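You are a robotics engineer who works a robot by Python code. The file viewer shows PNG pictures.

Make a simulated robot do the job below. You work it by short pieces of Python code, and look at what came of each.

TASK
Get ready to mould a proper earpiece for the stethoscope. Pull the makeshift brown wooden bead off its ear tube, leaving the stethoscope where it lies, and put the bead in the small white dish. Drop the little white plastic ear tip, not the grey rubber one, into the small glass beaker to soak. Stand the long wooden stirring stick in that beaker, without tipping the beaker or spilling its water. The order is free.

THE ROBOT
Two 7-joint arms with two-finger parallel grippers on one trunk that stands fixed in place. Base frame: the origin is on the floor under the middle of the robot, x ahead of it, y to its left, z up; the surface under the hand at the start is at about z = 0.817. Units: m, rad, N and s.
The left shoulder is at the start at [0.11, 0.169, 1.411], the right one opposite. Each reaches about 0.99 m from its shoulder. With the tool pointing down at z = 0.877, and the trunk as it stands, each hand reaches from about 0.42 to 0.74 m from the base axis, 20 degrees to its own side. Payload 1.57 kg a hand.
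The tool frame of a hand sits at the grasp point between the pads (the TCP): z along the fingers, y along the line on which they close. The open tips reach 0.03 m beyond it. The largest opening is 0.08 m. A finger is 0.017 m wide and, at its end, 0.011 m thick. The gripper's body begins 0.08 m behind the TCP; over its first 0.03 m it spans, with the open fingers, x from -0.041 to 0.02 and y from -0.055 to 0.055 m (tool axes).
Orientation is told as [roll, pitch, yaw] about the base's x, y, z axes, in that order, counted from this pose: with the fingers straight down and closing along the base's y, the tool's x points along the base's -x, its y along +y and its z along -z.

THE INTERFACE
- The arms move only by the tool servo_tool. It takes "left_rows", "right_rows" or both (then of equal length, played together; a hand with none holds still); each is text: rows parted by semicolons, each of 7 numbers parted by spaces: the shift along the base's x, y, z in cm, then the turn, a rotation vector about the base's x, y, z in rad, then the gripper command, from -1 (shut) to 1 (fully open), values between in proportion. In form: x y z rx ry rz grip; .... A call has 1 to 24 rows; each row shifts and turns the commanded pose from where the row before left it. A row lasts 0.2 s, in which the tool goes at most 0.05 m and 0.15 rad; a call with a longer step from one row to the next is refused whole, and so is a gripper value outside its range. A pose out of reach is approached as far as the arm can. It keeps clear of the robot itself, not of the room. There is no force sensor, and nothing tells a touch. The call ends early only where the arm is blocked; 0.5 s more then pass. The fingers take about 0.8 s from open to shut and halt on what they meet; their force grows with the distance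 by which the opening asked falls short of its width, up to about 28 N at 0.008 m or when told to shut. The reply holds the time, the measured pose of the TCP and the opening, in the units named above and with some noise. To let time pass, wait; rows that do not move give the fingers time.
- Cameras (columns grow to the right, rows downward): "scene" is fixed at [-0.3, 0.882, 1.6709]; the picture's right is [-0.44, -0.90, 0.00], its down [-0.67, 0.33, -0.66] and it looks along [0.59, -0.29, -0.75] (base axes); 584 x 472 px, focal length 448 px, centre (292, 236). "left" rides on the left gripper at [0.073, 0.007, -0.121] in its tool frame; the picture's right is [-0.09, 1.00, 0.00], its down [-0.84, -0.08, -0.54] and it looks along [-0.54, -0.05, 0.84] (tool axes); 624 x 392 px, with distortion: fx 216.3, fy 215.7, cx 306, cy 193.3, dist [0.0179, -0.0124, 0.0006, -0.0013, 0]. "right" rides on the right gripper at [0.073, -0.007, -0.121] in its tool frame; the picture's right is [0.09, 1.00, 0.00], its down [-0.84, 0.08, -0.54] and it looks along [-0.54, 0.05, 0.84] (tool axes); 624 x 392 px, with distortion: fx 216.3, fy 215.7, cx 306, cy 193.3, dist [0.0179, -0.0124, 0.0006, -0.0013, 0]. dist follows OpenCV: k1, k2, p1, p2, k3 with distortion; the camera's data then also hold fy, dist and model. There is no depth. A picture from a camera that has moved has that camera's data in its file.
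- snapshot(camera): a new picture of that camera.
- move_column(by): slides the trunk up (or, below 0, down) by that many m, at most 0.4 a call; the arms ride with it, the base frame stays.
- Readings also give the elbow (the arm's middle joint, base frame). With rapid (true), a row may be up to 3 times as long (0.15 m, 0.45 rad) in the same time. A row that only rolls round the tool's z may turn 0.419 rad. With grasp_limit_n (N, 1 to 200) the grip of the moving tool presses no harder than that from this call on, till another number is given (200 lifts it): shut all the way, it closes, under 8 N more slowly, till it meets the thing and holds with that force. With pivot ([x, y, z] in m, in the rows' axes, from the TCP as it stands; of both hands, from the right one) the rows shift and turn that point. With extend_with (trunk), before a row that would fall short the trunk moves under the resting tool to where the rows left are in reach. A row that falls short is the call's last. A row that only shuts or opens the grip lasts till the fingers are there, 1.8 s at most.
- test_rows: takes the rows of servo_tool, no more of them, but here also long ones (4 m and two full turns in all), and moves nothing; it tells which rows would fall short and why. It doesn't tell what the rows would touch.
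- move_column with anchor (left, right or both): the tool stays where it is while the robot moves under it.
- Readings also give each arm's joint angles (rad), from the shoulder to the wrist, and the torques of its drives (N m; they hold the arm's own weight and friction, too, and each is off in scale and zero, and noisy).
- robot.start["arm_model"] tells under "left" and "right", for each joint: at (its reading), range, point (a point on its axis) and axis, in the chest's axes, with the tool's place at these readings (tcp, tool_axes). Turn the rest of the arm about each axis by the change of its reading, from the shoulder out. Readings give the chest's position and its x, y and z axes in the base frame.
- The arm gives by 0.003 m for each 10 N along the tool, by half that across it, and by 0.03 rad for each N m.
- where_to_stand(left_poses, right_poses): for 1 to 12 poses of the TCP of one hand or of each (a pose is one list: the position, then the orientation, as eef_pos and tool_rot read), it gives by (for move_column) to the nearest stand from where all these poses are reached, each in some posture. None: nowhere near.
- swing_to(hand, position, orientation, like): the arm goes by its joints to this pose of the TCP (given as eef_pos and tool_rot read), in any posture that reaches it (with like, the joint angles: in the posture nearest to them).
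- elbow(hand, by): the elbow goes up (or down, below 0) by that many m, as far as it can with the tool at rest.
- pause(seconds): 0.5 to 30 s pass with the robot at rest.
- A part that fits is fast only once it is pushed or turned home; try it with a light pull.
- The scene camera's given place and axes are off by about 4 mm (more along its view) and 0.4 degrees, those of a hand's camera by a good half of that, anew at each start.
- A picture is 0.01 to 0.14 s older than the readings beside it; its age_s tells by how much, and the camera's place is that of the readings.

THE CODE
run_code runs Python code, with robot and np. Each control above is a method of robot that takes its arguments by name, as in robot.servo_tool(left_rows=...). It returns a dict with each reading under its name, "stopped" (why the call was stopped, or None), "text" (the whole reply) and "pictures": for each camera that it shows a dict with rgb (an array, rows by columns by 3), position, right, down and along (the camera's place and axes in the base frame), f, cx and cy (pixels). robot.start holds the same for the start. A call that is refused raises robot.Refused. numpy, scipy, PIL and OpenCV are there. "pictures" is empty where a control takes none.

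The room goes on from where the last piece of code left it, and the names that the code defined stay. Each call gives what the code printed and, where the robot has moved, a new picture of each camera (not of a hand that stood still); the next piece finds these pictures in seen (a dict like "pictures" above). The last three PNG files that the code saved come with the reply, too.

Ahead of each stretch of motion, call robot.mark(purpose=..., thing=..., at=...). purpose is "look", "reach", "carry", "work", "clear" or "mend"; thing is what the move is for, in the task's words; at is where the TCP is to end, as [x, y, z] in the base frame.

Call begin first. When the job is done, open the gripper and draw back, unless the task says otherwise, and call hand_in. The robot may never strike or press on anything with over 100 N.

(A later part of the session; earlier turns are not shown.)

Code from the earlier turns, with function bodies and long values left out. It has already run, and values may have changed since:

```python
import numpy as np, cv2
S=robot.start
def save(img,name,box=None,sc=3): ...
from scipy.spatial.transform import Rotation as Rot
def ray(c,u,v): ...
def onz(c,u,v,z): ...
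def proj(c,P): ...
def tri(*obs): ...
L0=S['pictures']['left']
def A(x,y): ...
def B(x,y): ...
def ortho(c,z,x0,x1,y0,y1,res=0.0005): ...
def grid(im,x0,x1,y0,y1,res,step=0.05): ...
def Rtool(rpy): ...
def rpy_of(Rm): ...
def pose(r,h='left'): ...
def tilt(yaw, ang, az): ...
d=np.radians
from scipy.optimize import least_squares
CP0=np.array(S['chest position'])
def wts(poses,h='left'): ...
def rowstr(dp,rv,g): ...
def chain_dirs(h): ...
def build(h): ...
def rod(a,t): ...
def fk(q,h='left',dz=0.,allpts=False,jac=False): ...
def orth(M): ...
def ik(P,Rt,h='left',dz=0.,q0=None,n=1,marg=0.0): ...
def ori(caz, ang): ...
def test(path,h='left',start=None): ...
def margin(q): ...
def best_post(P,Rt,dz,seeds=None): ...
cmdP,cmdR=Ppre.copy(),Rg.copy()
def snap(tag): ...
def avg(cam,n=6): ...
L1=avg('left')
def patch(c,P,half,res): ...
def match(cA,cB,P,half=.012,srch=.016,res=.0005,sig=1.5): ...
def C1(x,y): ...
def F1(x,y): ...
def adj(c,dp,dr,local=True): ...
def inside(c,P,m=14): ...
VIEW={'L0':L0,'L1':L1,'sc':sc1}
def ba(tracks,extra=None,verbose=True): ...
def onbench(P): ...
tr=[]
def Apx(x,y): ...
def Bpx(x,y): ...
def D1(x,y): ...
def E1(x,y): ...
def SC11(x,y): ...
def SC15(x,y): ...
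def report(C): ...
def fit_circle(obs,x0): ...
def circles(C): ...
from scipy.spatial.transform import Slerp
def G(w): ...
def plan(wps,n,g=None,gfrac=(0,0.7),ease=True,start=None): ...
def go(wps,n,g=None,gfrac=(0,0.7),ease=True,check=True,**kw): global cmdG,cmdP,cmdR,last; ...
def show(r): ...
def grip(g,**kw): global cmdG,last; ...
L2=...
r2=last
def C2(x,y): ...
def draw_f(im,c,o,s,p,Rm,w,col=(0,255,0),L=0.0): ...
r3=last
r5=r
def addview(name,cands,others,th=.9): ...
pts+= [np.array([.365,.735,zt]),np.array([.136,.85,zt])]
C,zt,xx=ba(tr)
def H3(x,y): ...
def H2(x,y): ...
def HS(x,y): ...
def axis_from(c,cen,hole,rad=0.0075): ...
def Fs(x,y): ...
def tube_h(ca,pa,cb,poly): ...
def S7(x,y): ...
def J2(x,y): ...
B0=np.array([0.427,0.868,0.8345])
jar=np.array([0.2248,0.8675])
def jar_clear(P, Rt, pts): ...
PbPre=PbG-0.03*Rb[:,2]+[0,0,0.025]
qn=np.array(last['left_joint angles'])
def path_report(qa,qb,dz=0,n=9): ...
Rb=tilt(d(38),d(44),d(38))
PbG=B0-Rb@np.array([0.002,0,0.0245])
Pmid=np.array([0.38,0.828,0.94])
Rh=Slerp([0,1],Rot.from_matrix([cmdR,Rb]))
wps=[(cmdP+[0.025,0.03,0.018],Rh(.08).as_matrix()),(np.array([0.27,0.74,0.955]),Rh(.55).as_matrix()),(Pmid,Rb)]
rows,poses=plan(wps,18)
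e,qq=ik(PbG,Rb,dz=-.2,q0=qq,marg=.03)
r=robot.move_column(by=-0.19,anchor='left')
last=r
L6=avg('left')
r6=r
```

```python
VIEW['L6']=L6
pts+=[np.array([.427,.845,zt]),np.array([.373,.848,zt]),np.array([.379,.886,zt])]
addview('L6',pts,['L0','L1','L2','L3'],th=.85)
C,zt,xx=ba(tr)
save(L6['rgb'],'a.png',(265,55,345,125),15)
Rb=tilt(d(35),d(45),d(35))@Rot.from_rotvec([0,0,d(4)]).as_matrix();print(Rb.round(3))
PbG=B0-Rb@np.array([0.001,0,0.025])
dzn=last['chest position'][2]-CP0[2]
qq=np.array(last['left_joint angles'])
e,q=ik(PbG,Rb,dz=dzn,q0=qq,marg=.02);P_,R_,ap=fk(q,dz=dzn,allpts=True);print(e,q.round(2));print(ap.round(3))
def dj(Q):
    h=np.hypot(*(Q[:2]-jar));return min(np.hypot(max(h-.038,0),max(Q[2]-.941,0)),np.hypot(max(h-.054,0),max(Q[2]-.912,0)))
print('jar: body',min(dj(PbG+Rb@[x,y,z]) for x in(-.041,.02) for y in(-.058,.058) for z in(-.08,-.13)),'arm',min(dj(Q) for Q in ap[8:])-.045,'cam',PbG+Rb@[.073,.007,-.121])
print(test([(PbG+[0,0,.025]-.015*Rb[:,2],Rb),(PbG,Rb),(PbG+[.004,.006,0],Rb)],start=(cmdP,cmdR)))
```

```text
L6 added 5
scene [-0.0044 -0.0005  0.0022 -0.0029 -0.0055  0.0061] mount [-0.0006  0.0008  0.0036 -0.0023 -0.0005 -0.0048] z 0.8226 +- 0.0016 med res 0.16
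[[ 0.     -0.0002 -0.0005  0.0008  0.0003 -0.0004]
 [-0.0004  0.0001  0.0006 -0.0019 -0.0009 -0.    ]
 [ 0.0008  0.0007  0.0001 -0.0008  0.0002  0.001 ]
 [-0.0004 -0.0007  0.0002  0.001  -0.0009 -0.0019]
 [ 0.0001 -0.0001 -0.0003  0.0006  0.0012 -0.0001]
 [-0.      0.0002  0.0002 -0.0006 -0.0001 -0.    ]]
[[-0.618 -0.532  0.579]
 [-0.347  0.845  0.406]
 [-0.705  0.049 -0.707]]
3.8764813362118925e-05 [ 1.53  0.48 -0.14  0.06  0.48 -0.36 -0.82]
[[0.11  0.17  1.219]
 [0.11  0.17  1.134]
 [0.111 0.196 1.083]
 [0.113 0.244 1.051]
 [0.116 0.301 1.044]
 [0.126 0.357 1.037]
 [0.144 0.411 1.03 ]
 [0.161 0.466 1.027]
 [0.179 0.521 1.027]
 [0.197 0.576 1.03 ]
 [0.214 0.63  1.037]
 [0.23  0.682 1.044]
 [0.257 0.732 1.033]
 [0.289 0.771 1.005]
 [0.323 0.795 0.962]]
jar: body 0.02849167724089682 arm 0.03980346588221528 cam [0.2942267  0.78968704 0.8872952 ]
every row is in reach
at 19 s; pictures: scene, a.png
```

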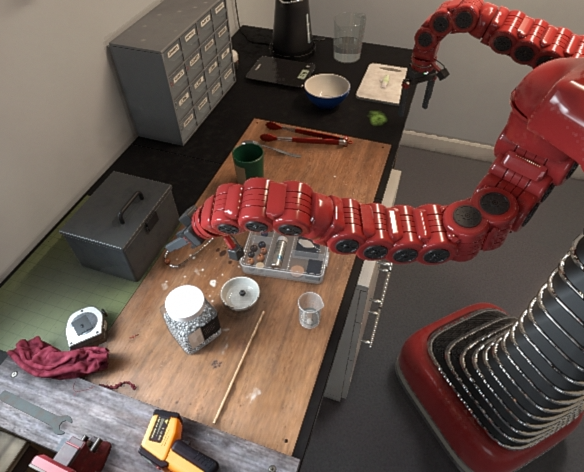

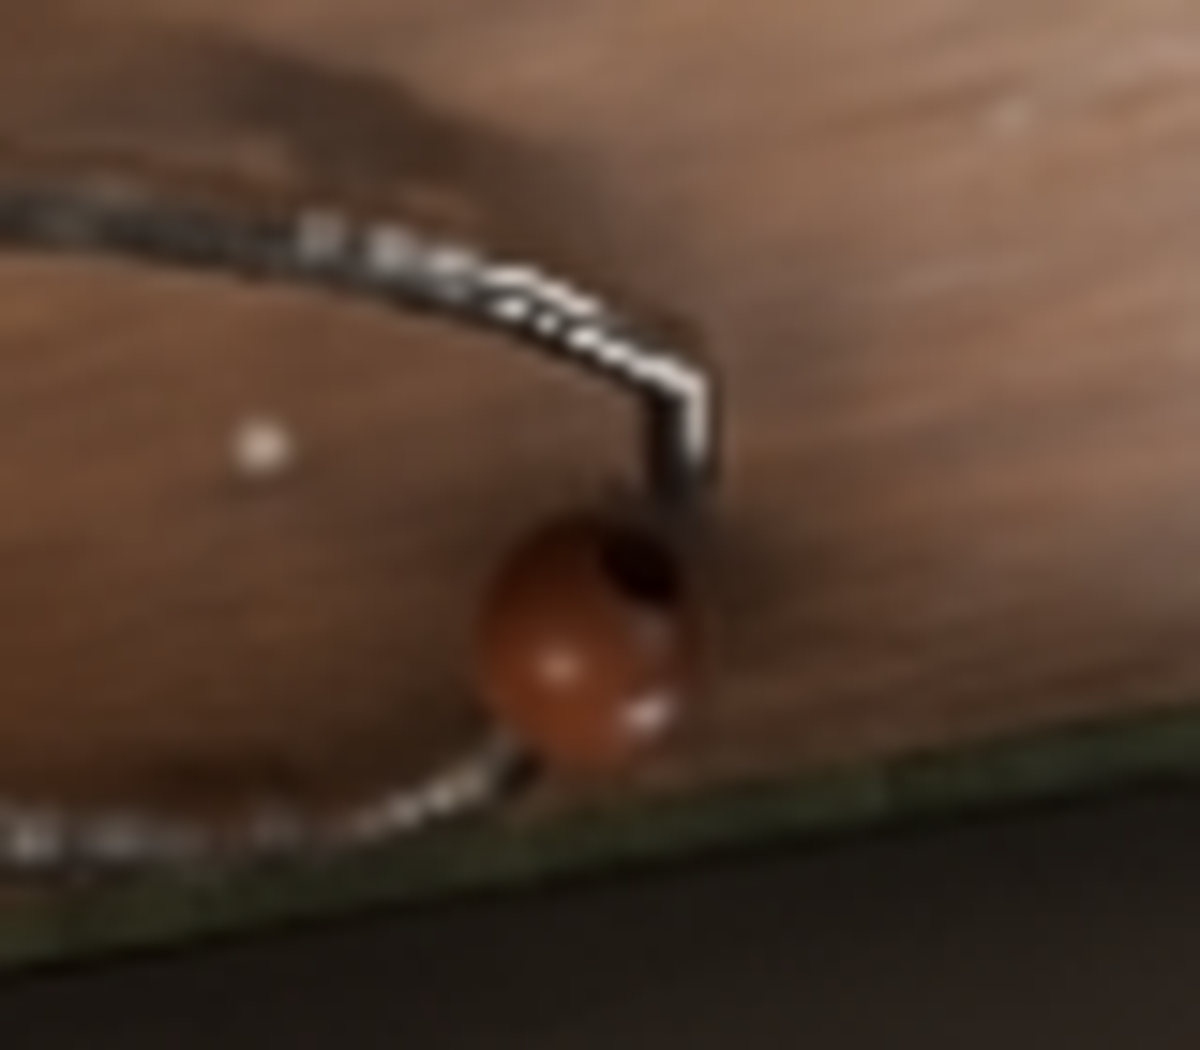

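```python
RD={'L0':S,'L2':r2,'L3':r3,'L5':r5,'L6':r6}
for k,rd in RD.items():
    p,Rm=pose(rd);c=VIEW[k]
    print(k,(Rm.T@(c['position']-p)).round(4),(Rm.T@c['along']).round(4),(Rm.T@c['right']).round(4))
# manual extra ties for L6: small white spots
def K6(x,y): return (265+x/15-.5,55+y/15-.5)
def cen(c,uv,rad=4):
    g=c['rgb'].astype(float)[...,2];u,v=uv
    for _ in range(3):
        x0,y0=int(round(u)),int(round(v));P=g[y0-rad:y0+rad+1,x0-rad:x0+rad+1];bg=np.median(np.r_[P[0],P[-1],P[:,0],P[:,-1]])
        W=np.clip(abs(P-bg)-0.3*abs(P-bg).max(),0,None);Y,X=np.mgrid[-rad:rad+1,-rad:rad+1];u,v=x0+(W*X).sum()/W.sum(),y0+(W*Y).sum()/W.sum()
    return np.array([u,v])
for uv in [F1(706,212),F1(790,91),F1(876,160),F1(625,145),F1(656,12)]:
    u6=cen(L6,uv,5);P=onz(C['L6'],*u6,zt);o=[]
    for k in('L1','L2','L3','L0'):
        q=proj(C[k],P);u=cen(VIEW[k],q,4);o.append((k,(u-q).round(1)))
        if np.linalg.norm(u-q)<1.6: tr.append(('L6',u6,k,u))
    print(P.round(4),o)
C,zt,xx=ba(tr)
def beadfit(C):
    return tri((C['L3'],*H3(762,435)),(C['L2'],*H2(675,415)),(C['L1'],*D1(675,277)),(C['sc'],*HS(308,528)),(C['L6'],*K6(590,645)))
print('bead',beadfit(C))
print('bare end',tri((C['L3'],*H3(560,310)),(C['L2'],*H2(480,300)),(C['L1'],*D1(557,212)),(C['sc'],*HS(365,625)),(C['L6'],*K6(680,495))))
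print('near bend',tri((C['L3'],*H3(360,308)),(C['L2'],*H2(303,303)),(C['L1'],*D1(462,212)),(C['sc'],*HS(450,665)),(C['L6'],*K6(678,390))))
print('far bend1',tri((C['L3'],*H3(950,580)),(C['L2'],*H2(847,540)),(C['L1'],*D1(770,345)),(C['sc'],*HS(258,420)),(C['L6'],*K6(495,785))))
B0=beadfit(C)[0];print(axis_from(C['L6'],K6(590,645),K6(642,565)))
save(L1['rgb'],'a.png',(225,135,395,215),8)
save(L6['rgb'],'b.png',(255,135,365,215),12)
```

```text
L0 [ 0.0707  0.0061 -0.1222] [-0.5387 -0.0489  0.8411] [-0.0924  0.9958 -0.0013]
L2 [ 0.0731  0.0068 -0.1214] [-0.541  -0.0496  0.8395] [-0.0885  0.9961  0.0018]
L3 [ 0.071   0.0075 -0.1238] [-0.539  -0.048   0.8409] [-0.0914  0.9958 -0.0018]
L5 [ 0.0712  0.0091 -0.1215] [-0.5392 -0.05    0.8407] [-9.170e-02  9.958e-01  4.000e-04]
L6 [ 0.0715  0.0065 -0.1211] [-0.5408 -0.0477  0.8397] [-0.0906  0.9958 -0.0016]
[0.4316 0.8448 0.8226] [('L1', array([0.3, 0.1])), ('L2', array([0.4, 0.2])), ('L3', array([0.2, 0. ])), ('L0', array([ 7.2, -6.6]))]
[0.3733 0.8433 0.8226] [('L1', array([ 0.2, -0.1])), ('L2', array([ 0.1, -0.1])), ('L3', array([ 0.1, -0.1])), ('L0', array([0., 0.]))]
[0.3787 0.8853 0.8226] [('L1', array([ 0.6, -0.2])), ('L2', array([ 0.6, -0.2])), ('L3', array([ 0.7, -0.3])), ('L0', array([ 3.6, -3.8]))]
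[0.4178 0.8072 0.8226] [('L1', array([-0.3,  0.1])), ('L2', array([-0. ,  0.1])), ('L3', array([-0.2,  0.1])), ('L0', array([-2.4,  2.1]))]
Traceback (most recent call last):
  File "code29", line 15, in <module>
    u6=cen(L6,uv,5);P=onz(C['L6'],*u6,zt);o=[]
  File "code29", line 11, in cen
    x0,y0=int(round(u)),int(round(v));P=g[y0-rad:y0+rad+1,x0-rad:x0+rad+1];bg=np.median(np.r_[P[0],P[-1],P[:,0],P[:,-1]])
                                                                                              ~^^^
IndexError: index 0 is out of bounds for axis 0 with size 0
at 19 s; pictures: none, as the robot has not moved
```

```python
MOUNT=np.array([0.0725,0.007,-0.1215])
def fuse(c,rd):
    p,Rm=pose(rd);o=dict(c);o['position']=0.5*(np.array(c['position'])+p+Rm@MOUNT);return o
RAW=dict(VIEW)
for k,rd in RD.items():VIEW[k]=fuse(RAW[k],rd)
VIEW['L1']=dict(RAW['L1']);VIEW['L1']['position']=0.5*(RAW['L1']['position']+np.array([0.2474,0.7546,0.9323])+Rtool([0.001,0.262,-0.805])@MOUNT)
C,zt,xx=ba(tr)
def beadfit(C):
    return tri((C['L3'],*H3(762,435)),(C['L2'],*H2(675,415)),(C['L1'],*D1(675,277)),(C['sc'],*HS(308,528)),(C['L6'],*K6(590,645)))
print('bead',beadfit(C))
print('bare end',tri((C['L3'],*H3(560,310)),(C['L2'],*H2(480,300)),(C['L1'],*D1(557,212)),(C['sc'],*HS(365,625)),(C['L6'],*K6(680,495))))
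print('near bend',tri((C['L3'],*H3(360,308)),(C['L2'],*H2(303,303)),(C['L1'],*D1(462,212)),(C['sc'],*HS(450,665)),(C['L6'],*K6(678,390))))
print('far bend1',tri((C['L3'],*H3(950,580)),(C['L2'],*H2(847,540)),(C['L1'],*D1(770,345)),(C['sc'],*HS(258,420)),(C['L6'],*K6(495,785))))
B0=beadfit(C)[0];print(axis_from(C['L6'],K6(590,645),K6(642,565)))
save(L1['rgb'],'a.png',(225,135,395,215),8)
save(L6['rgb'],'b.png',(255,135,365,215),12)
```

```text
scene [-0.0046 -0.0003 -0.0002 -0.0029 -0.0047  0.0061] mount [-0.0005  0.0008  0.003  -0.0037 -0.0017 -0.0043] z 0.8221 +- 0.0016 med res 0.15
[[-0.0001 -0.0001 -0.0005  0.0006  0.     -0.0008]
 [-0.      0.      0.0005 -0.0018 -0.0003  0.0001]
 [ 0.0004  0.0001  0.0003 -0.0001 -0.0004  0.0005]
 [-0.0004 -0.0002  0.0001  0.0004 -0.0006 -0.0017]
 [ 0.0002 -0.0001 -0.0001  0.0008  0.001  -0.0001]
 [-0.0001  0.0004 -0.     -0.0012 -0.0003  0.0007]]
bead (array([0.4282, 0.868 , 0.8312]), [0.0003, 0.0003, 0.0004, 0.0007, 0.0003])
bare end (array([0.4148, 0.8658, 0.8296]), [0.0002, 0.0003, 0.001, 0.0013, 0.0002])
near bend (array([0.4068, 0.8595, 0.8297]), [0.0005, 0.0006, 0.001, 0.0012, 0.0008])
far bend1 (array([0.4412, 0.869 , 0.8333]), [0.0005, 0.0007, 0.0007, 0.001, 0.0009])
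(array([-0.987, -0.088, -0.131]), np.float64(-174.9), np.float64(-7.5))
at 19 s; pictures: a.png, b.png
```

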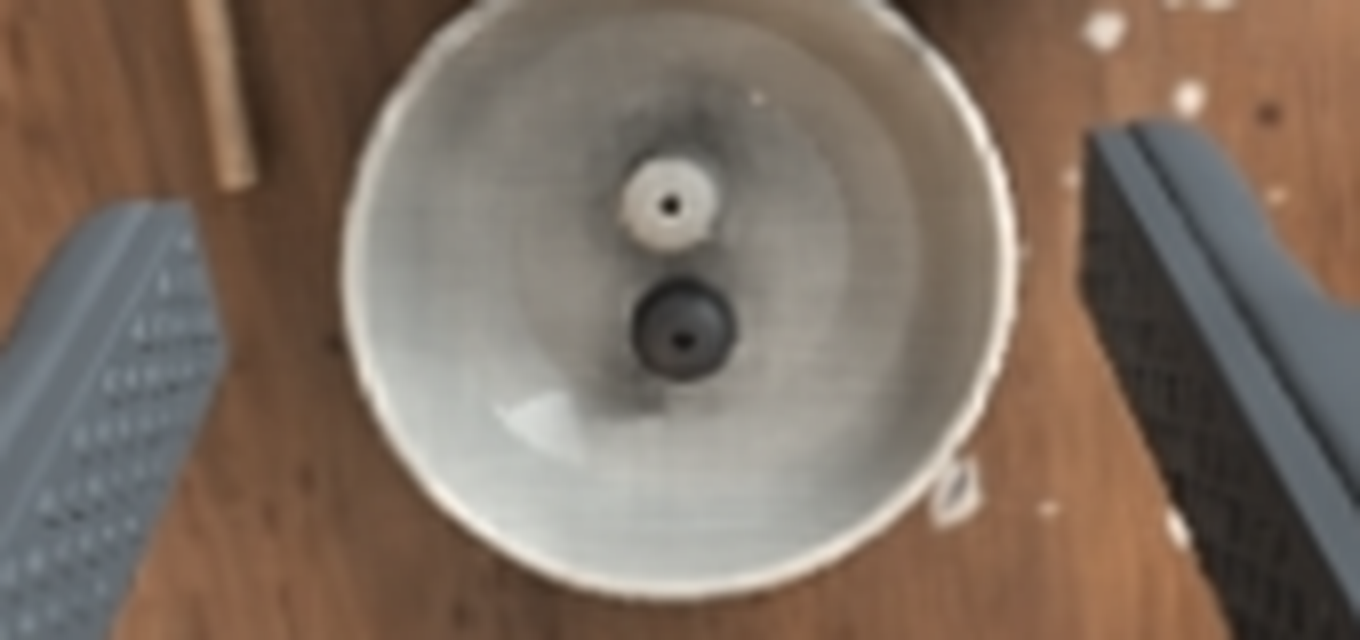

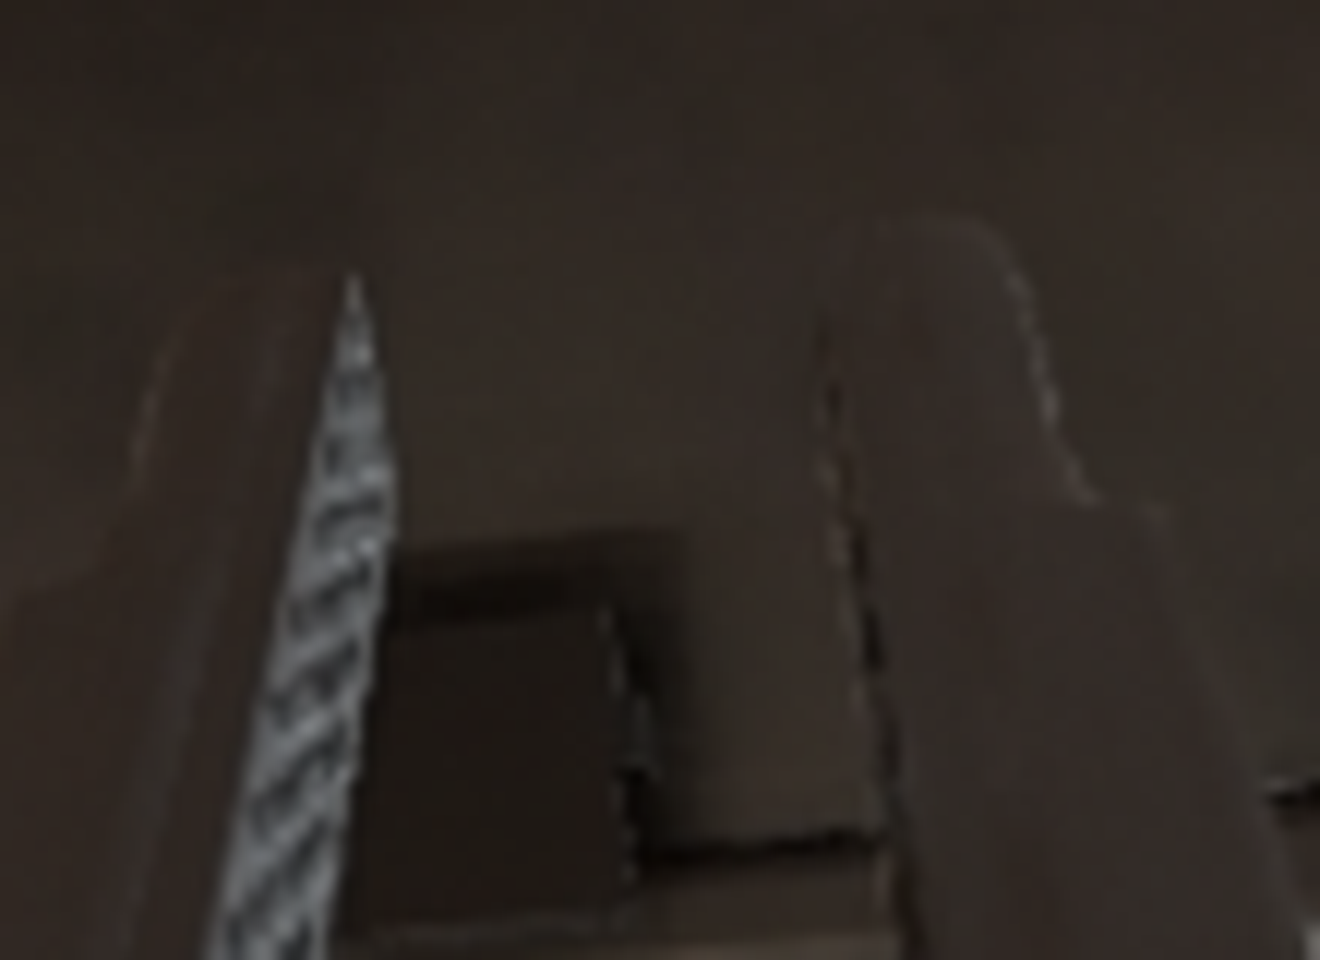

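```python
al=np.array([-0.5398,-0.0487,0.8404]);al/=np.linalg.norm(al);ri=np.array([-0.0909,0.9958,-0.0007]);ri-=al*(ri@al);ri/=np.linalg.norm(ri)
CT=dict(L0);CT.update(position=MOUNT,right=ri,down=np.cross(al,ri),along=al)
def T8(x,y): return (225+x/8-.5,135+y/8-.5)
FOBS=[(.08,-1,1,T8(190,203)),(.08,-1,-1,T8(226,352)),(.08,1,1,T8(1087,131)),(.08,1,-1,T8(1083,290)),(.023,-1,1,C2(415,498)),(.023,1,1,C2(692,478))]
def mount_of(Cc):
    a=VIEW['L6'];M=orth(np.stack([a[k] for k in('right','down','along')],1));return M
def finger_res(dp,dr,dl=0.0008,show_=False):
    c=adj(CT,dp,dr);return np.concatenate([(proj(c,[sx*.0085,sy*(w/2+dl),.03])-uv) for w,sy,sx,uv in FOBS])
s=least_squares(lambda x:np.r_[finger_res(x[:3],x[3:6],x[6])/.4,x[:3]/.002,(x[3:6]-xx[9:12])/.002],np.zeros(7),x_scale=.001);print(s.x.round(4),s.fun[:12].round(1))
print('with BA mount',finger_res(xx[6:9],xx[9:12],s.x[6]).round(1))
DL=s.x[6]
import inspect
def ba(tracks,verbose=True,ps=.0008):
    names=[k for k in VIEW if k!='sc'];n=len(names)
    def cams(x):
        out={'sc':adj(VIEW['sc'],x[0:3],x[3:6])}
        for i,k in enumerate(names): out[k]=adj(VIEW[k],x[6:9]+x[13+6*i:16+6*i],x[9:12]+x[16+6*i:19+6*i])
        return out
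    sig=np.r_[.004,.004,.008,[.006]*3,[.002]*3,[.0035]*3,0.02,np.tile([ps]*3+[.002]*3,n)]
    pairs={}
    for a,ua,b,ub in tracks: pairs.setdefault((a,b),[]).append((ua,ub))
    und={}
    for (a,b),l in pairs.items():
        M=orth(np.stack([VIEW[a][k] for k in('right','down','along')],1))
        und[(a,b)]=(np.array([M.T@ray(VIEW[a],*ua)[1] for ua,ub in l]),np.array([ub for _,ub in l]))
    def f(x):
        C=cams(x);z=0.817+x[12];res=[x/sig,finger_res(x[6:9],x[9:12],DL)/.6]
        for (a,b),(rr,ub) in und.items():
            M=np.stack([C[a][k] for k in('right','down','along')],1);D=rr@M.T;o=C[a]['position']
            P=o+D*((z-o[2])/D[:,2])[:,None]
            res.append(((np.atleast_2d(proj(C[b],P))-ub)/0.4).ravel())
        return np.concatenate(res)
    s=least_squares(f,np.zeros(len(sig)),x_scale=sig,loss='soft_l1',f_scale=2)
    cov=np.linalg.inv(s.jac.T@s.jac)
    if verbose:
        print('scene',s.x[:6].round(4),'mount',s.x[6:12].round(4),'z %.4f +- %.4f'%(0.817+s.x[12],cov[12,12]**.5),'med res',np.median(abs(s.fun[len(sig):])).round(2))
        print(s.x[13:].reshape(-1,6).round(4))
    return cams(s.x),0.817+s.x[12],s.x
C,zt,xx=ba(tr)
print('fingers',finger_res(xx[6:9],xx[9:12],DL).round(1))
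B0=beadfit(C)[0];print('bead',B0)
```

```text
[ 0.0009 -0.0003  0.0015 -0.0039 -0.0015 -0.0048  0.0017] [-0.  -0.7  1.3  1.9  0.1 -0.7 -1.4  1.2 -1.1 -0.3  1.2 -1.2]
with BA mount [ 1.3 -1.9  1.8 -0.7  2.4 -2.2  1.7 -1.1  1.2 -1.9  2.5 -2.3]
scene [-0.0055 -0.     -0.0003 -0.0034 -0.0051  0.0061] mount [ 0.0008 -0.0006  0.0028 -0.0045 -0.0016 -0.0043] z 0.8217 +- 0.0012 med res 0.16
[[-0.      0.0002 -0.0004 -0.0003  0.0001 -0.0005]
 [-0.0004 -0.      0.0006 -0.0015 -0.0004 -0.    ]
 [ 0.0001 -0.      0.0004  0.0001 -0.0007  0.0004]
 [-0.0008 -0.0003  0.0002  0.0005 -0.0006 -0.0016]
 [ 0.0001 -0.0002  0.      0.0009  0.0002 -0.0001]
 [-0.0001  0.0012  0.0007 -0.0019 -0.0002  0.0006]]
fingers [-0.4 -0.3  0.2  0.9  0.6 -0.4 -0.   0.5 -0.5 -0.2  0.7 -0.6]
bead [0.4281 0.8695 0.8308]
at 19 s; pictures: none, as the robot has not moved
```

```python
Rb=tilt(d(32),d(47),d(32))@Rot.from_rotvec([0,0,d(3)]).as_matrix()
BT=np.array([0.0018,0,0.026])
PbG=B0-Rb@BT
print('low corners',[round((PbG+Rb@[.0085,y,.03])[2]-zt,4) for y in(-.025,-.013,.013,.025)],'cam',PbG+Rb@MOUNT)
print('jar: body',min(dj(PbG+Rb@[x,y,z]) for x in(-.041,.02) for y in(-.058,.058) for z in(-.08,-.13)))
Ppre=PbG+[0,0,.014]-.008*Rb[:,2]
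t=test([(Ppre,Rb),(PbG,Rb),(PbG+[.003,.004,0],Rb)],start=(cmdP,cmdR));print(t)
if 'every row' in t:
    robot.mark(purpose='reach',thing='brown wooden bead',at=PbG.round(3).tolist())
    r=go([(Ppre,Rb)],7,g=G(0.024))
    L7=avg('left');sc7=avg('scene');r7=r
    save(L7['rgb'],'a.png',(245,100,375,210),10)
    save(sc7['rgb'],'b.png',(145,205,245,305),10)
```

```text
low corners [np.float64(0.0005), np.float64(0.001), np.float64(0.002), np.float64(0.0024)] cam [0.29032931 0.79601739 0.88002685]
jar: body 0.019917027723322343
every row is in reach
t 20.7 stopped None pos [0.4076 0.8581 0.8691] err mm [-0.5  1.2 -0.2] rot err [-0.003  0.002 -0.   ] w 0.0238 
 q [1.635, 0.503, -0.187, 0.038, 0.555, -0.353, -0.887] tau [-0.73, 16.63, -0.98, 5.06, 0.63, 0.37, 0.0] chest [0.0021, 0.0015, 1.1338]
at 21 s; pictures: scene, left, a.png, b.png
```

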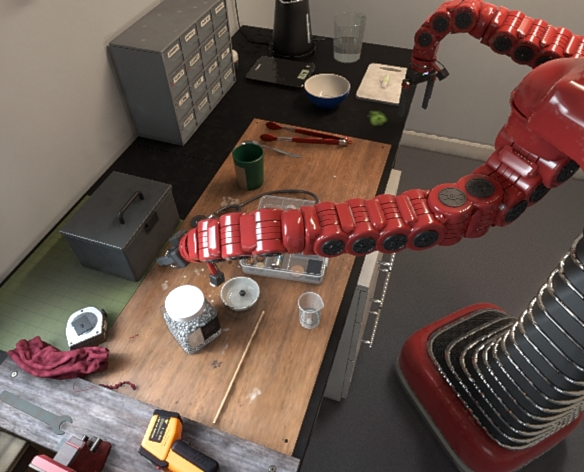

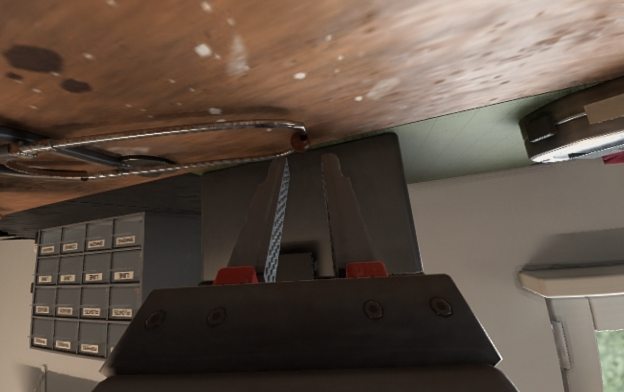

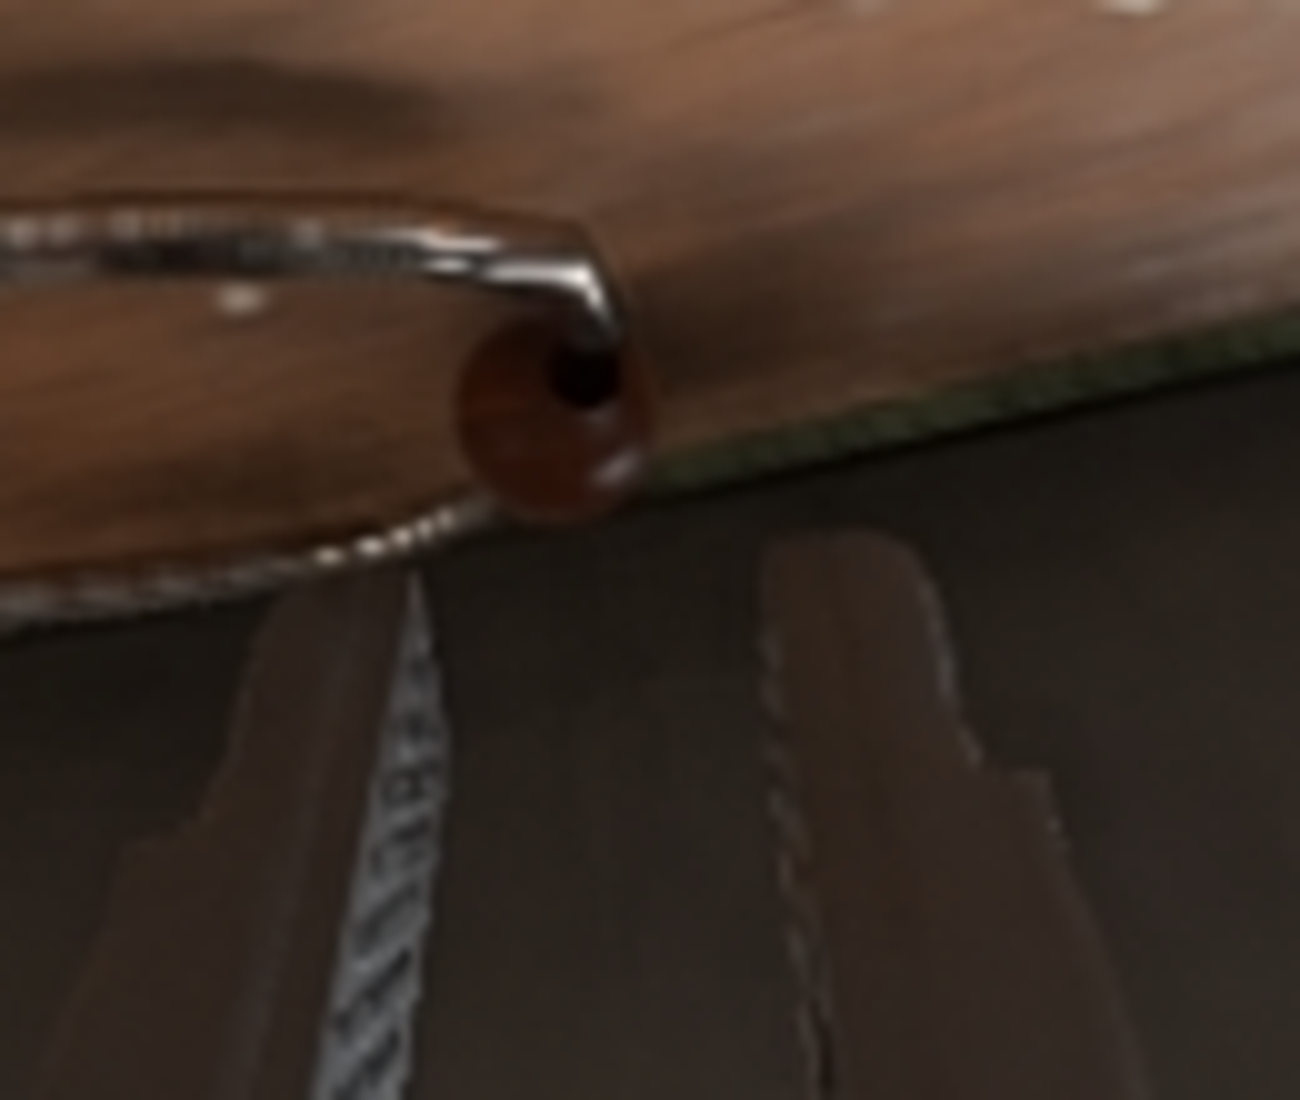

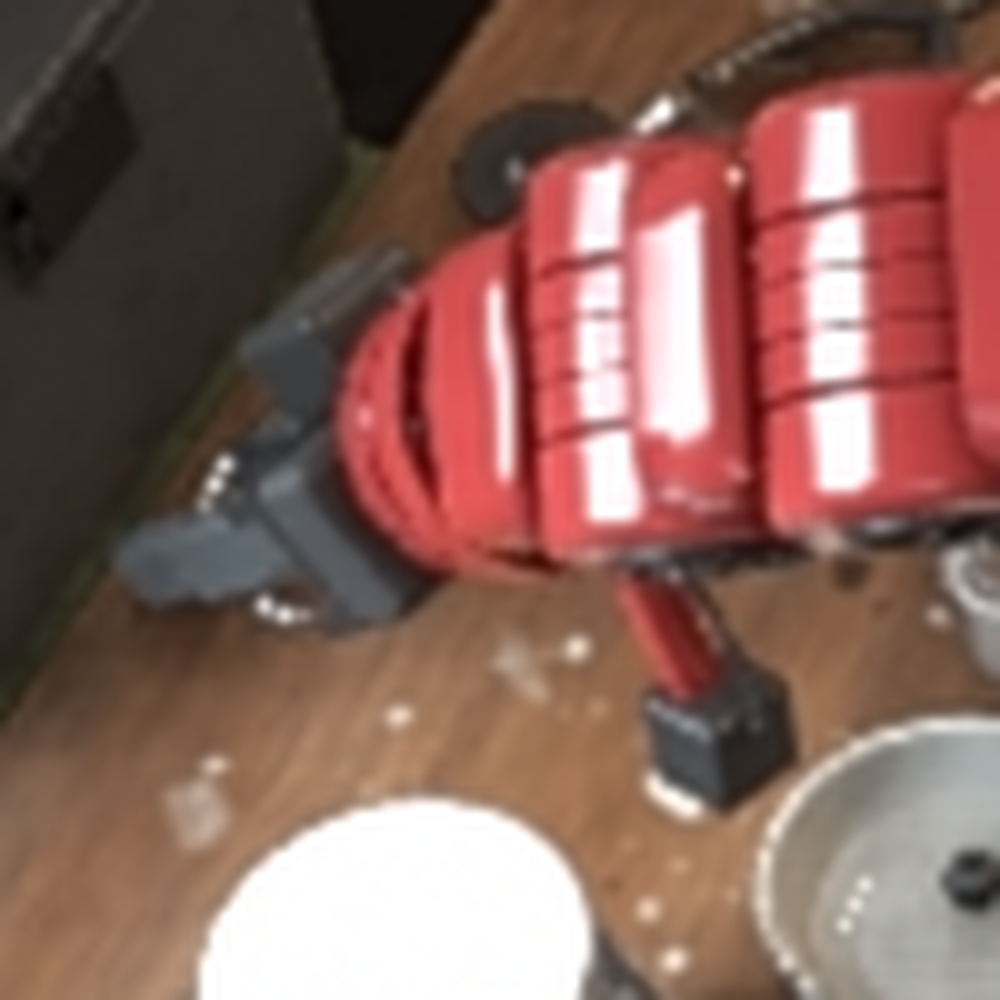

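```python
def spot_ties(name,Ps,others=('L1','L2','L3','L6'),tol=2.5):
    X=adj(VIEW[name],xx[6:9],xx[9:12]);n=0
    for P in Ps:
        P=np.r_[P[:2],zt]
        if not inside(X,P,10):continue
        q=proj(X,P)
        try:u=cen(VIEW[name],q,5)
        except Exception:continue
        print(P.round(3),(u-q).round(1))
        if np.linalg.norm(u-q)>tol+1:continue
        for k in others:
            if not inside(C[k],P,8):continue
            q2=proj(C[k],P);u2=cen(VIEW[k],q2,4)
            if np.linalg.norm(u2-q2)<1.5:tr.append((k,u2,name,u));n+=1
    print(n)
SP=[onz(C['L2'],*cen(L2,proj(C['L2'],[x,y,zt]),4),zt) for x,y in[(.4316,.8455),(.3733,.844),(.3787,.886),(.4178,.808),(.364,.736)]]
VIEW['L7']=fuse(L7,r7)
spot_ties('L7',SP)
C,zt,xx=ba(tr)
def M7(x,y): return (245+x/10-.5,100+y/10-.5)
B0,e=tri((C['L3'],*H3(762,435)),(C['L2'],*H2(675,415)),(C['L1'],*D1(675,277)),(C['sc'],*HS(308,528)),(C['L6'],*K6(590,645)),(C['L7'],*M7(557,420)));print(B0,e)
CTc=adj(CT,xx[6:9],xx[9:12])
def tool_pose(c):
    Mc=np.stack([c[k] for k in('right','down','along')],1);Mt=np.stack([CTc[k] for k in('right','down','along')],1)
    Rm=Mc@Mt.T;return c['position']-Rm@CTc['position'],Rm
pt,Rt=tool_pose(C['L7']);print('tool by camera',pt.round(4),'cmd',cmdP.round(4),Rot.from_matrix(Rt@cmdR.T).as_rotvec().round(4))
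o,dd=ray(CTc,*M7(557,420));dist=np.linalg.norm(B0-C['L7']['position']);bt=o+dd*dist
print('bead in tool',bt.round(4),'dia',dist*20.0/216,'needed shift',(Rt@(bt-BT)).round(4),'planned',(PbG-cmdP).round(4))
print(axis_from(C['L7'],M7(557,420),M7(585,373)))
```

```text
[0.432 0.846 0.822] [-1.9 -2.4]
[0.373 0.845 0.822] [-1.8 -3.8]
[0.379 0.887 0.822] [-0.9 -2.8]
[0.418 0.809 0.822] [-3.1 -3. ]
8
scene [-0.0057  0.0002  0.0005 -0.0036 -0.0046  0.0062] mount [ 0.0008 -0.0006  0.0034 -0.0042 -0.0019 -0.0043] z 0.8212 +- 0.0009 med res 0.16
[[-0.0001  0.     -0.0004  0.     -0.0001 -0.0005]
 [-0.0005  0.      0.0007 -0.0015 -0.0008  0.0002]
 [ 0.      0.      0.0004  0.0001 -0.001   0.0006]
 [-0.001  -0.0003  0.0002  0.0005 -0.0009 -0.0014]
 [ 0.     -0.0001  0.      0.0008  0.0002  0.0001]
 [-0.0003  0.0008  0.0002 -0.0012 -0.0005  0.0008]
 [ 0.0006  0.0005  0.0009 -0.0011  0.0014 -0.001 ]]
[0.428  0.8693 0.8301] [0.0002, 0.0002, 0.0003, 0.0008, 0.0003, 0.0003]
tool by camera [0.4085 0.8594 0.87  ] cmd [0.4081 0.8569 0.8693] [-0.0022 -0.0008  0.0016]
bead in tool [ 0.0143 -0.0023  0.0432] dia 0.01588124576613964 needed shift [ 0.0043  0.0007 -0.021 ] planned [ 0.005   0.0031 -0.0195]
(array([-0.988, -0.149, -0.044]), np.float64(-171.4), np.float64(-2.5))
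at 21 s; pictures: none, as the robot has not moved
```

```python
PbG=cmdP+np.array([0.0043,0.0008,-0.0203])
r=go([(cmdP+[0.003,0.0006,-0.008],Rb),(PbG,Rb)],5)
L8=avg('left',3);r8=r
def bead_px(c):
    im=c['rgb'].astype(float);m=((im[...,0]>1.75*im[...,1])&(im[...,0]>40))
    m[:120]=0;m[200:]=0;m[:,:280]=0;m[:,335:]=0;Y,X=np.nonzero(m);return X.mean(),Y.mean(),len(X)
print(bead_px(L7),M7(557,420),bead_px(L8),'want',proj(CTc,BT))
save(np.clip(255*(L8['rgb']/255.)**.7,0,255).astype(np.uint8),'a.png',(245,110,375,220),10)
```

```text
t 22.1 stopped None pos [0.4114 0.859  0.8486] err mm [-1.   1.3 -0.4] rot err [-0.002 -0.001  0.002] w 0.0238 
 q [1.587, 0.494, -0.157, 0.031, 0.571, -0.339, -0.925] tau [-0.45, 16.63, -0.13, 5.09, 0.66, 0.37, -0.02] chest [0.0022, 0.0015, 1.1338]
(np.float64(298.78625954198475), np.float64(143.87022900763358), 131) (300.2, 141.5) (np.float64(305.2), np.float64(172.04), 25) want [304.5137565  165.69924731]
at 22 s; pictures: scene, left, a.png
```

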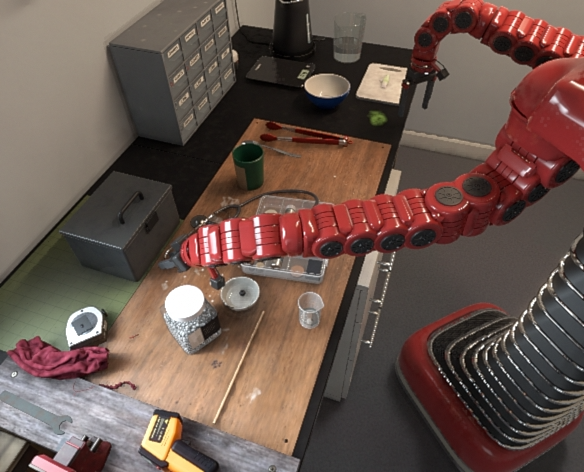

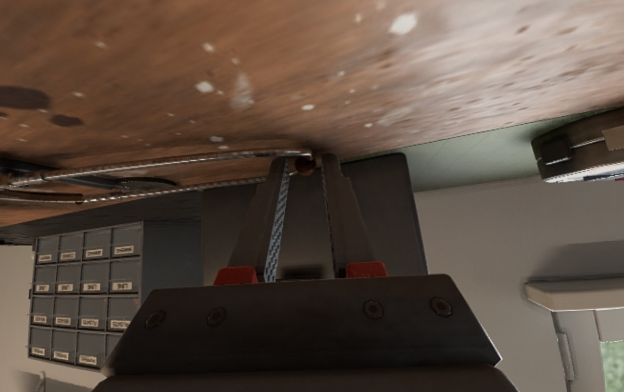

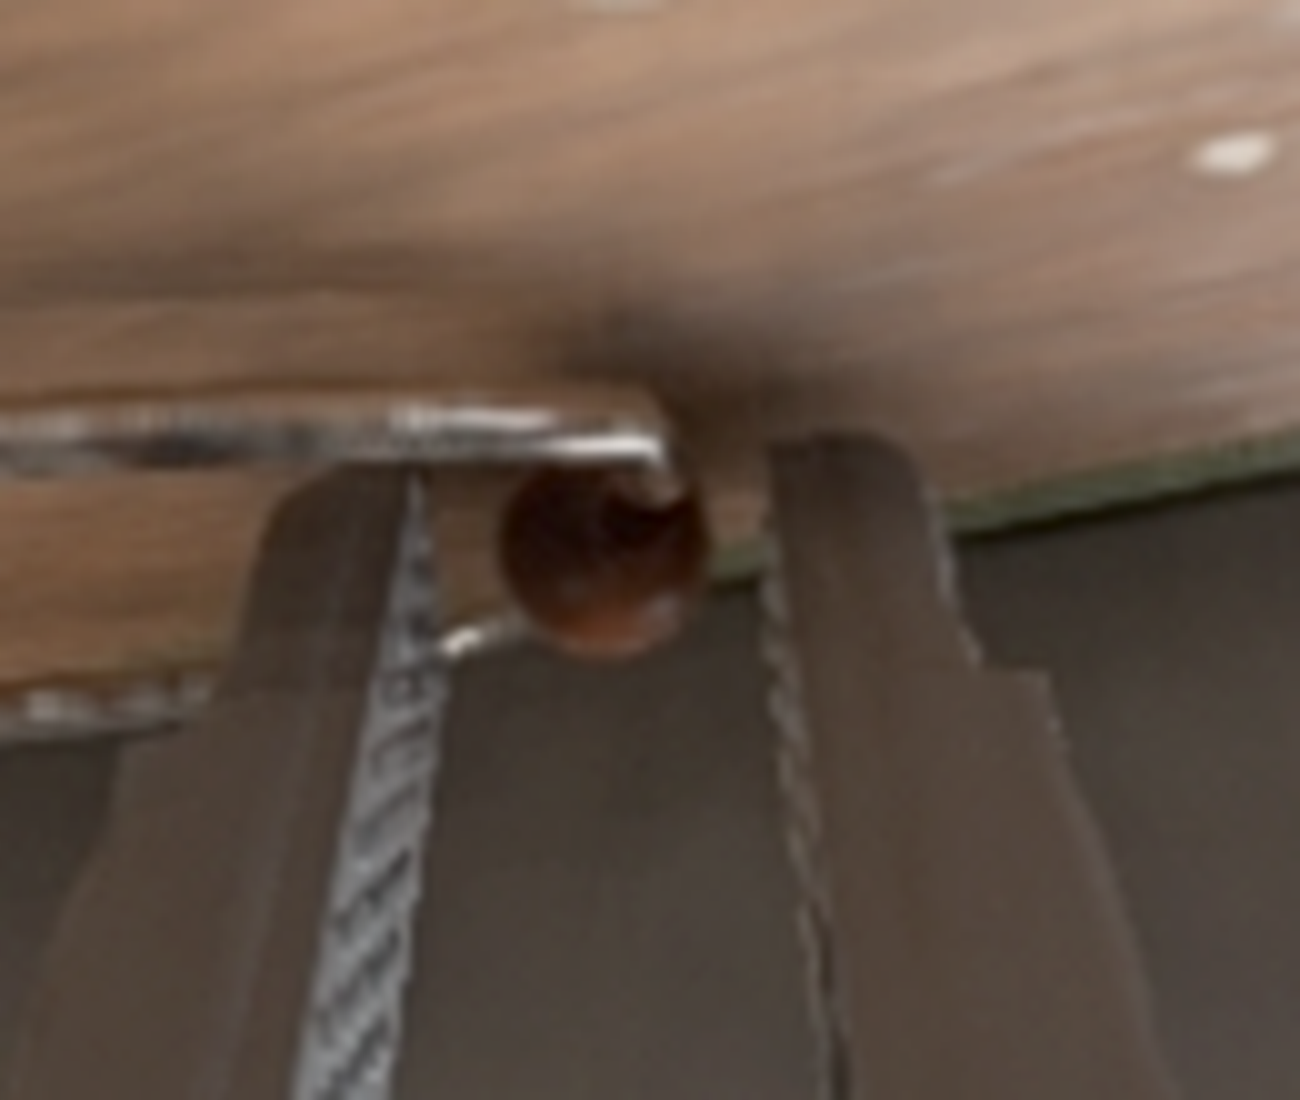

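```python
r=grip(-1,grasp_limit_n=18)
L9=avg('left');sc9=avg('scene');r9=r
gam=lambda im:np.clip(255*(im/255.)**.7,0,255).astype(np.uint8)
save(gam(L9['rgb']),'a.png',(245,110,375,220),10)
save(gam(L9['rgb']),'b.png',(0,60,450,260),3.2)
```

```text
t 23.1 stopped None pos [0.4119 0.8595 0.8491] err mm [-0.5  1.8  0.1] rot err [-0.002 -0.001  0.004] w 0.0144 
 q [1.574, 0.497, -0.15, 0.028, 0.578, -0.337, -0.934] tau [-0.48, 13.28, -0.4, 1.31, 0.49, -0.47, 0.1] chest [0.0021, 0.0013, 1.1339]
at 23 s; pictures: scene, left, a.png, b.png
```

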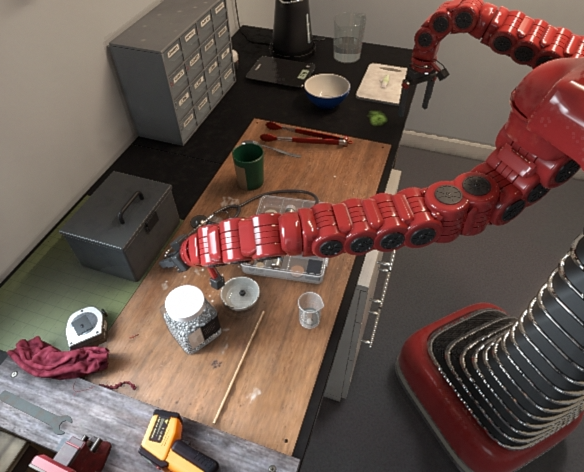

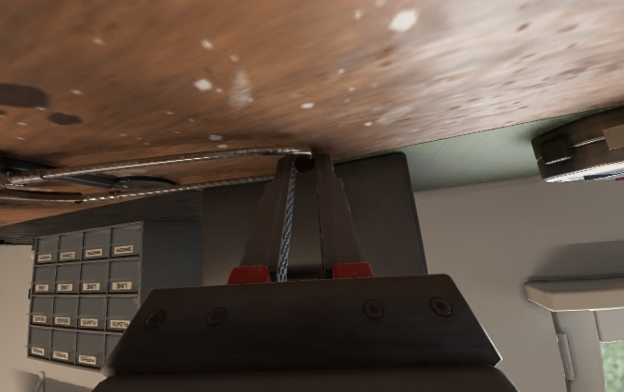

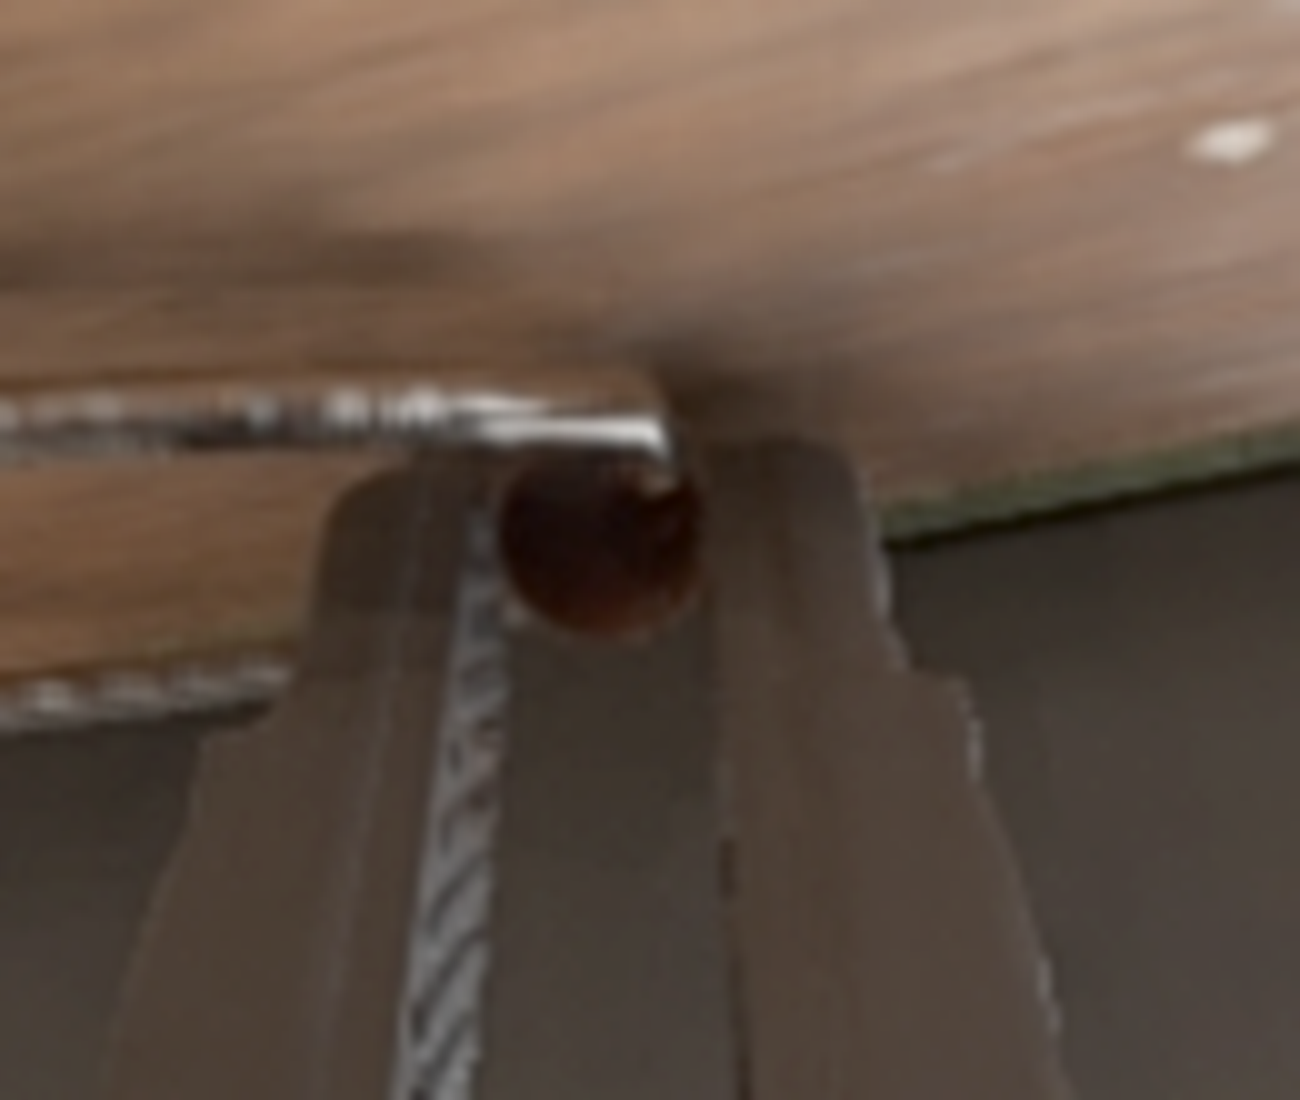

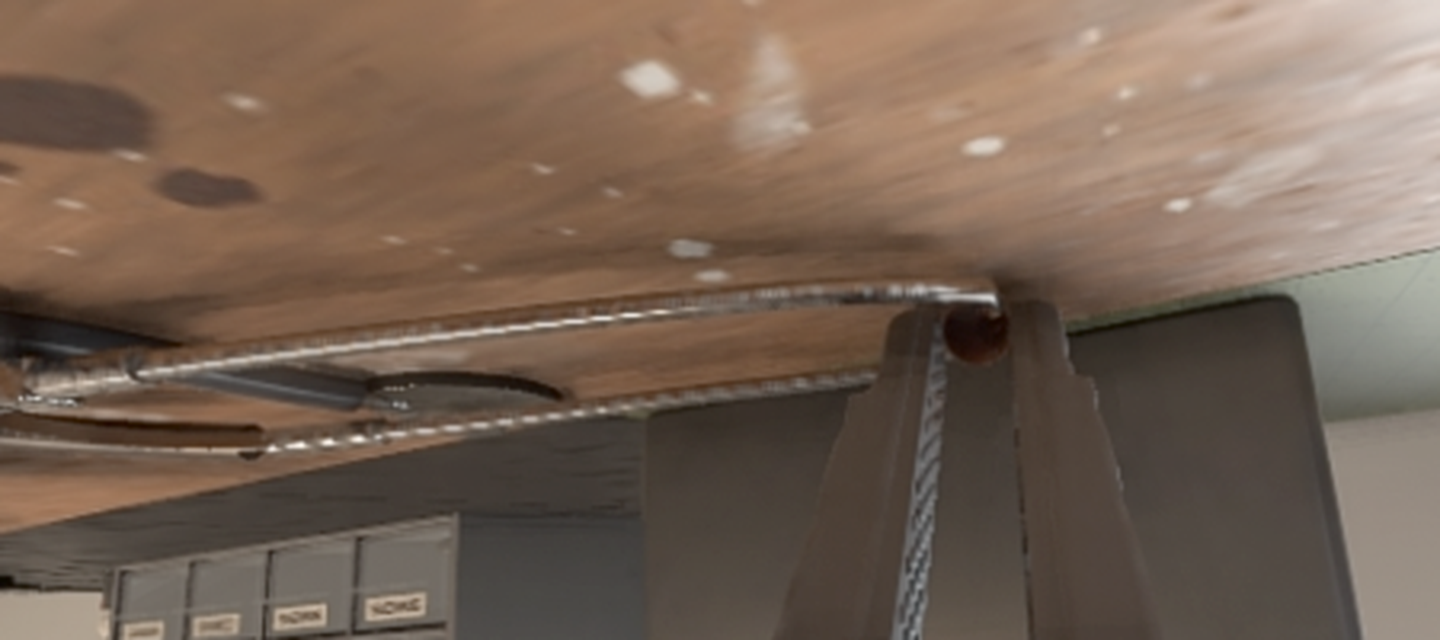

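```python
ax=np.array([np.cos(d(188.5)),np.sin(d(188.5)),0.0])
robot.mark(purpose='work',thing='brown wooden bead',at=(cmdP+0.006*ax).round(3).tolist())
r=go([(cmdP+0.0055*ax+[0,0,0.0006],Rb)],4)
L10=avg('left');sc10=avg('scene');r10=r
save(gam(L10['rgb']),'a.png',(245,110,375,220),10)
save(gam(L10['rgb']),'b.png',(0,60,450,260),3.2)
save(np.concatenate([sc9['rgb'][180:285,150:330],sc10['rgb'][180:285,150:330]]),'c.png',None,6)
```

```text
t 24.1 stopped None pos [0.4086 0.8564 0.8485] err mm [ 1.6 -0.5 -1.1] rot err [-0.004 -0.001  0.002] w 0.0144 
 q [1.599, 0.489, -0.161, 0.04, 0.564, -0.347, -0.92] tau [0.14, 9.37, 1.82, -1.59, -0.11, -1.39, -0.02] chest [0.0022, 0.0011, 1.1339]
at 24 s; pictures: scene, left, a.png, b.png, c.png
```

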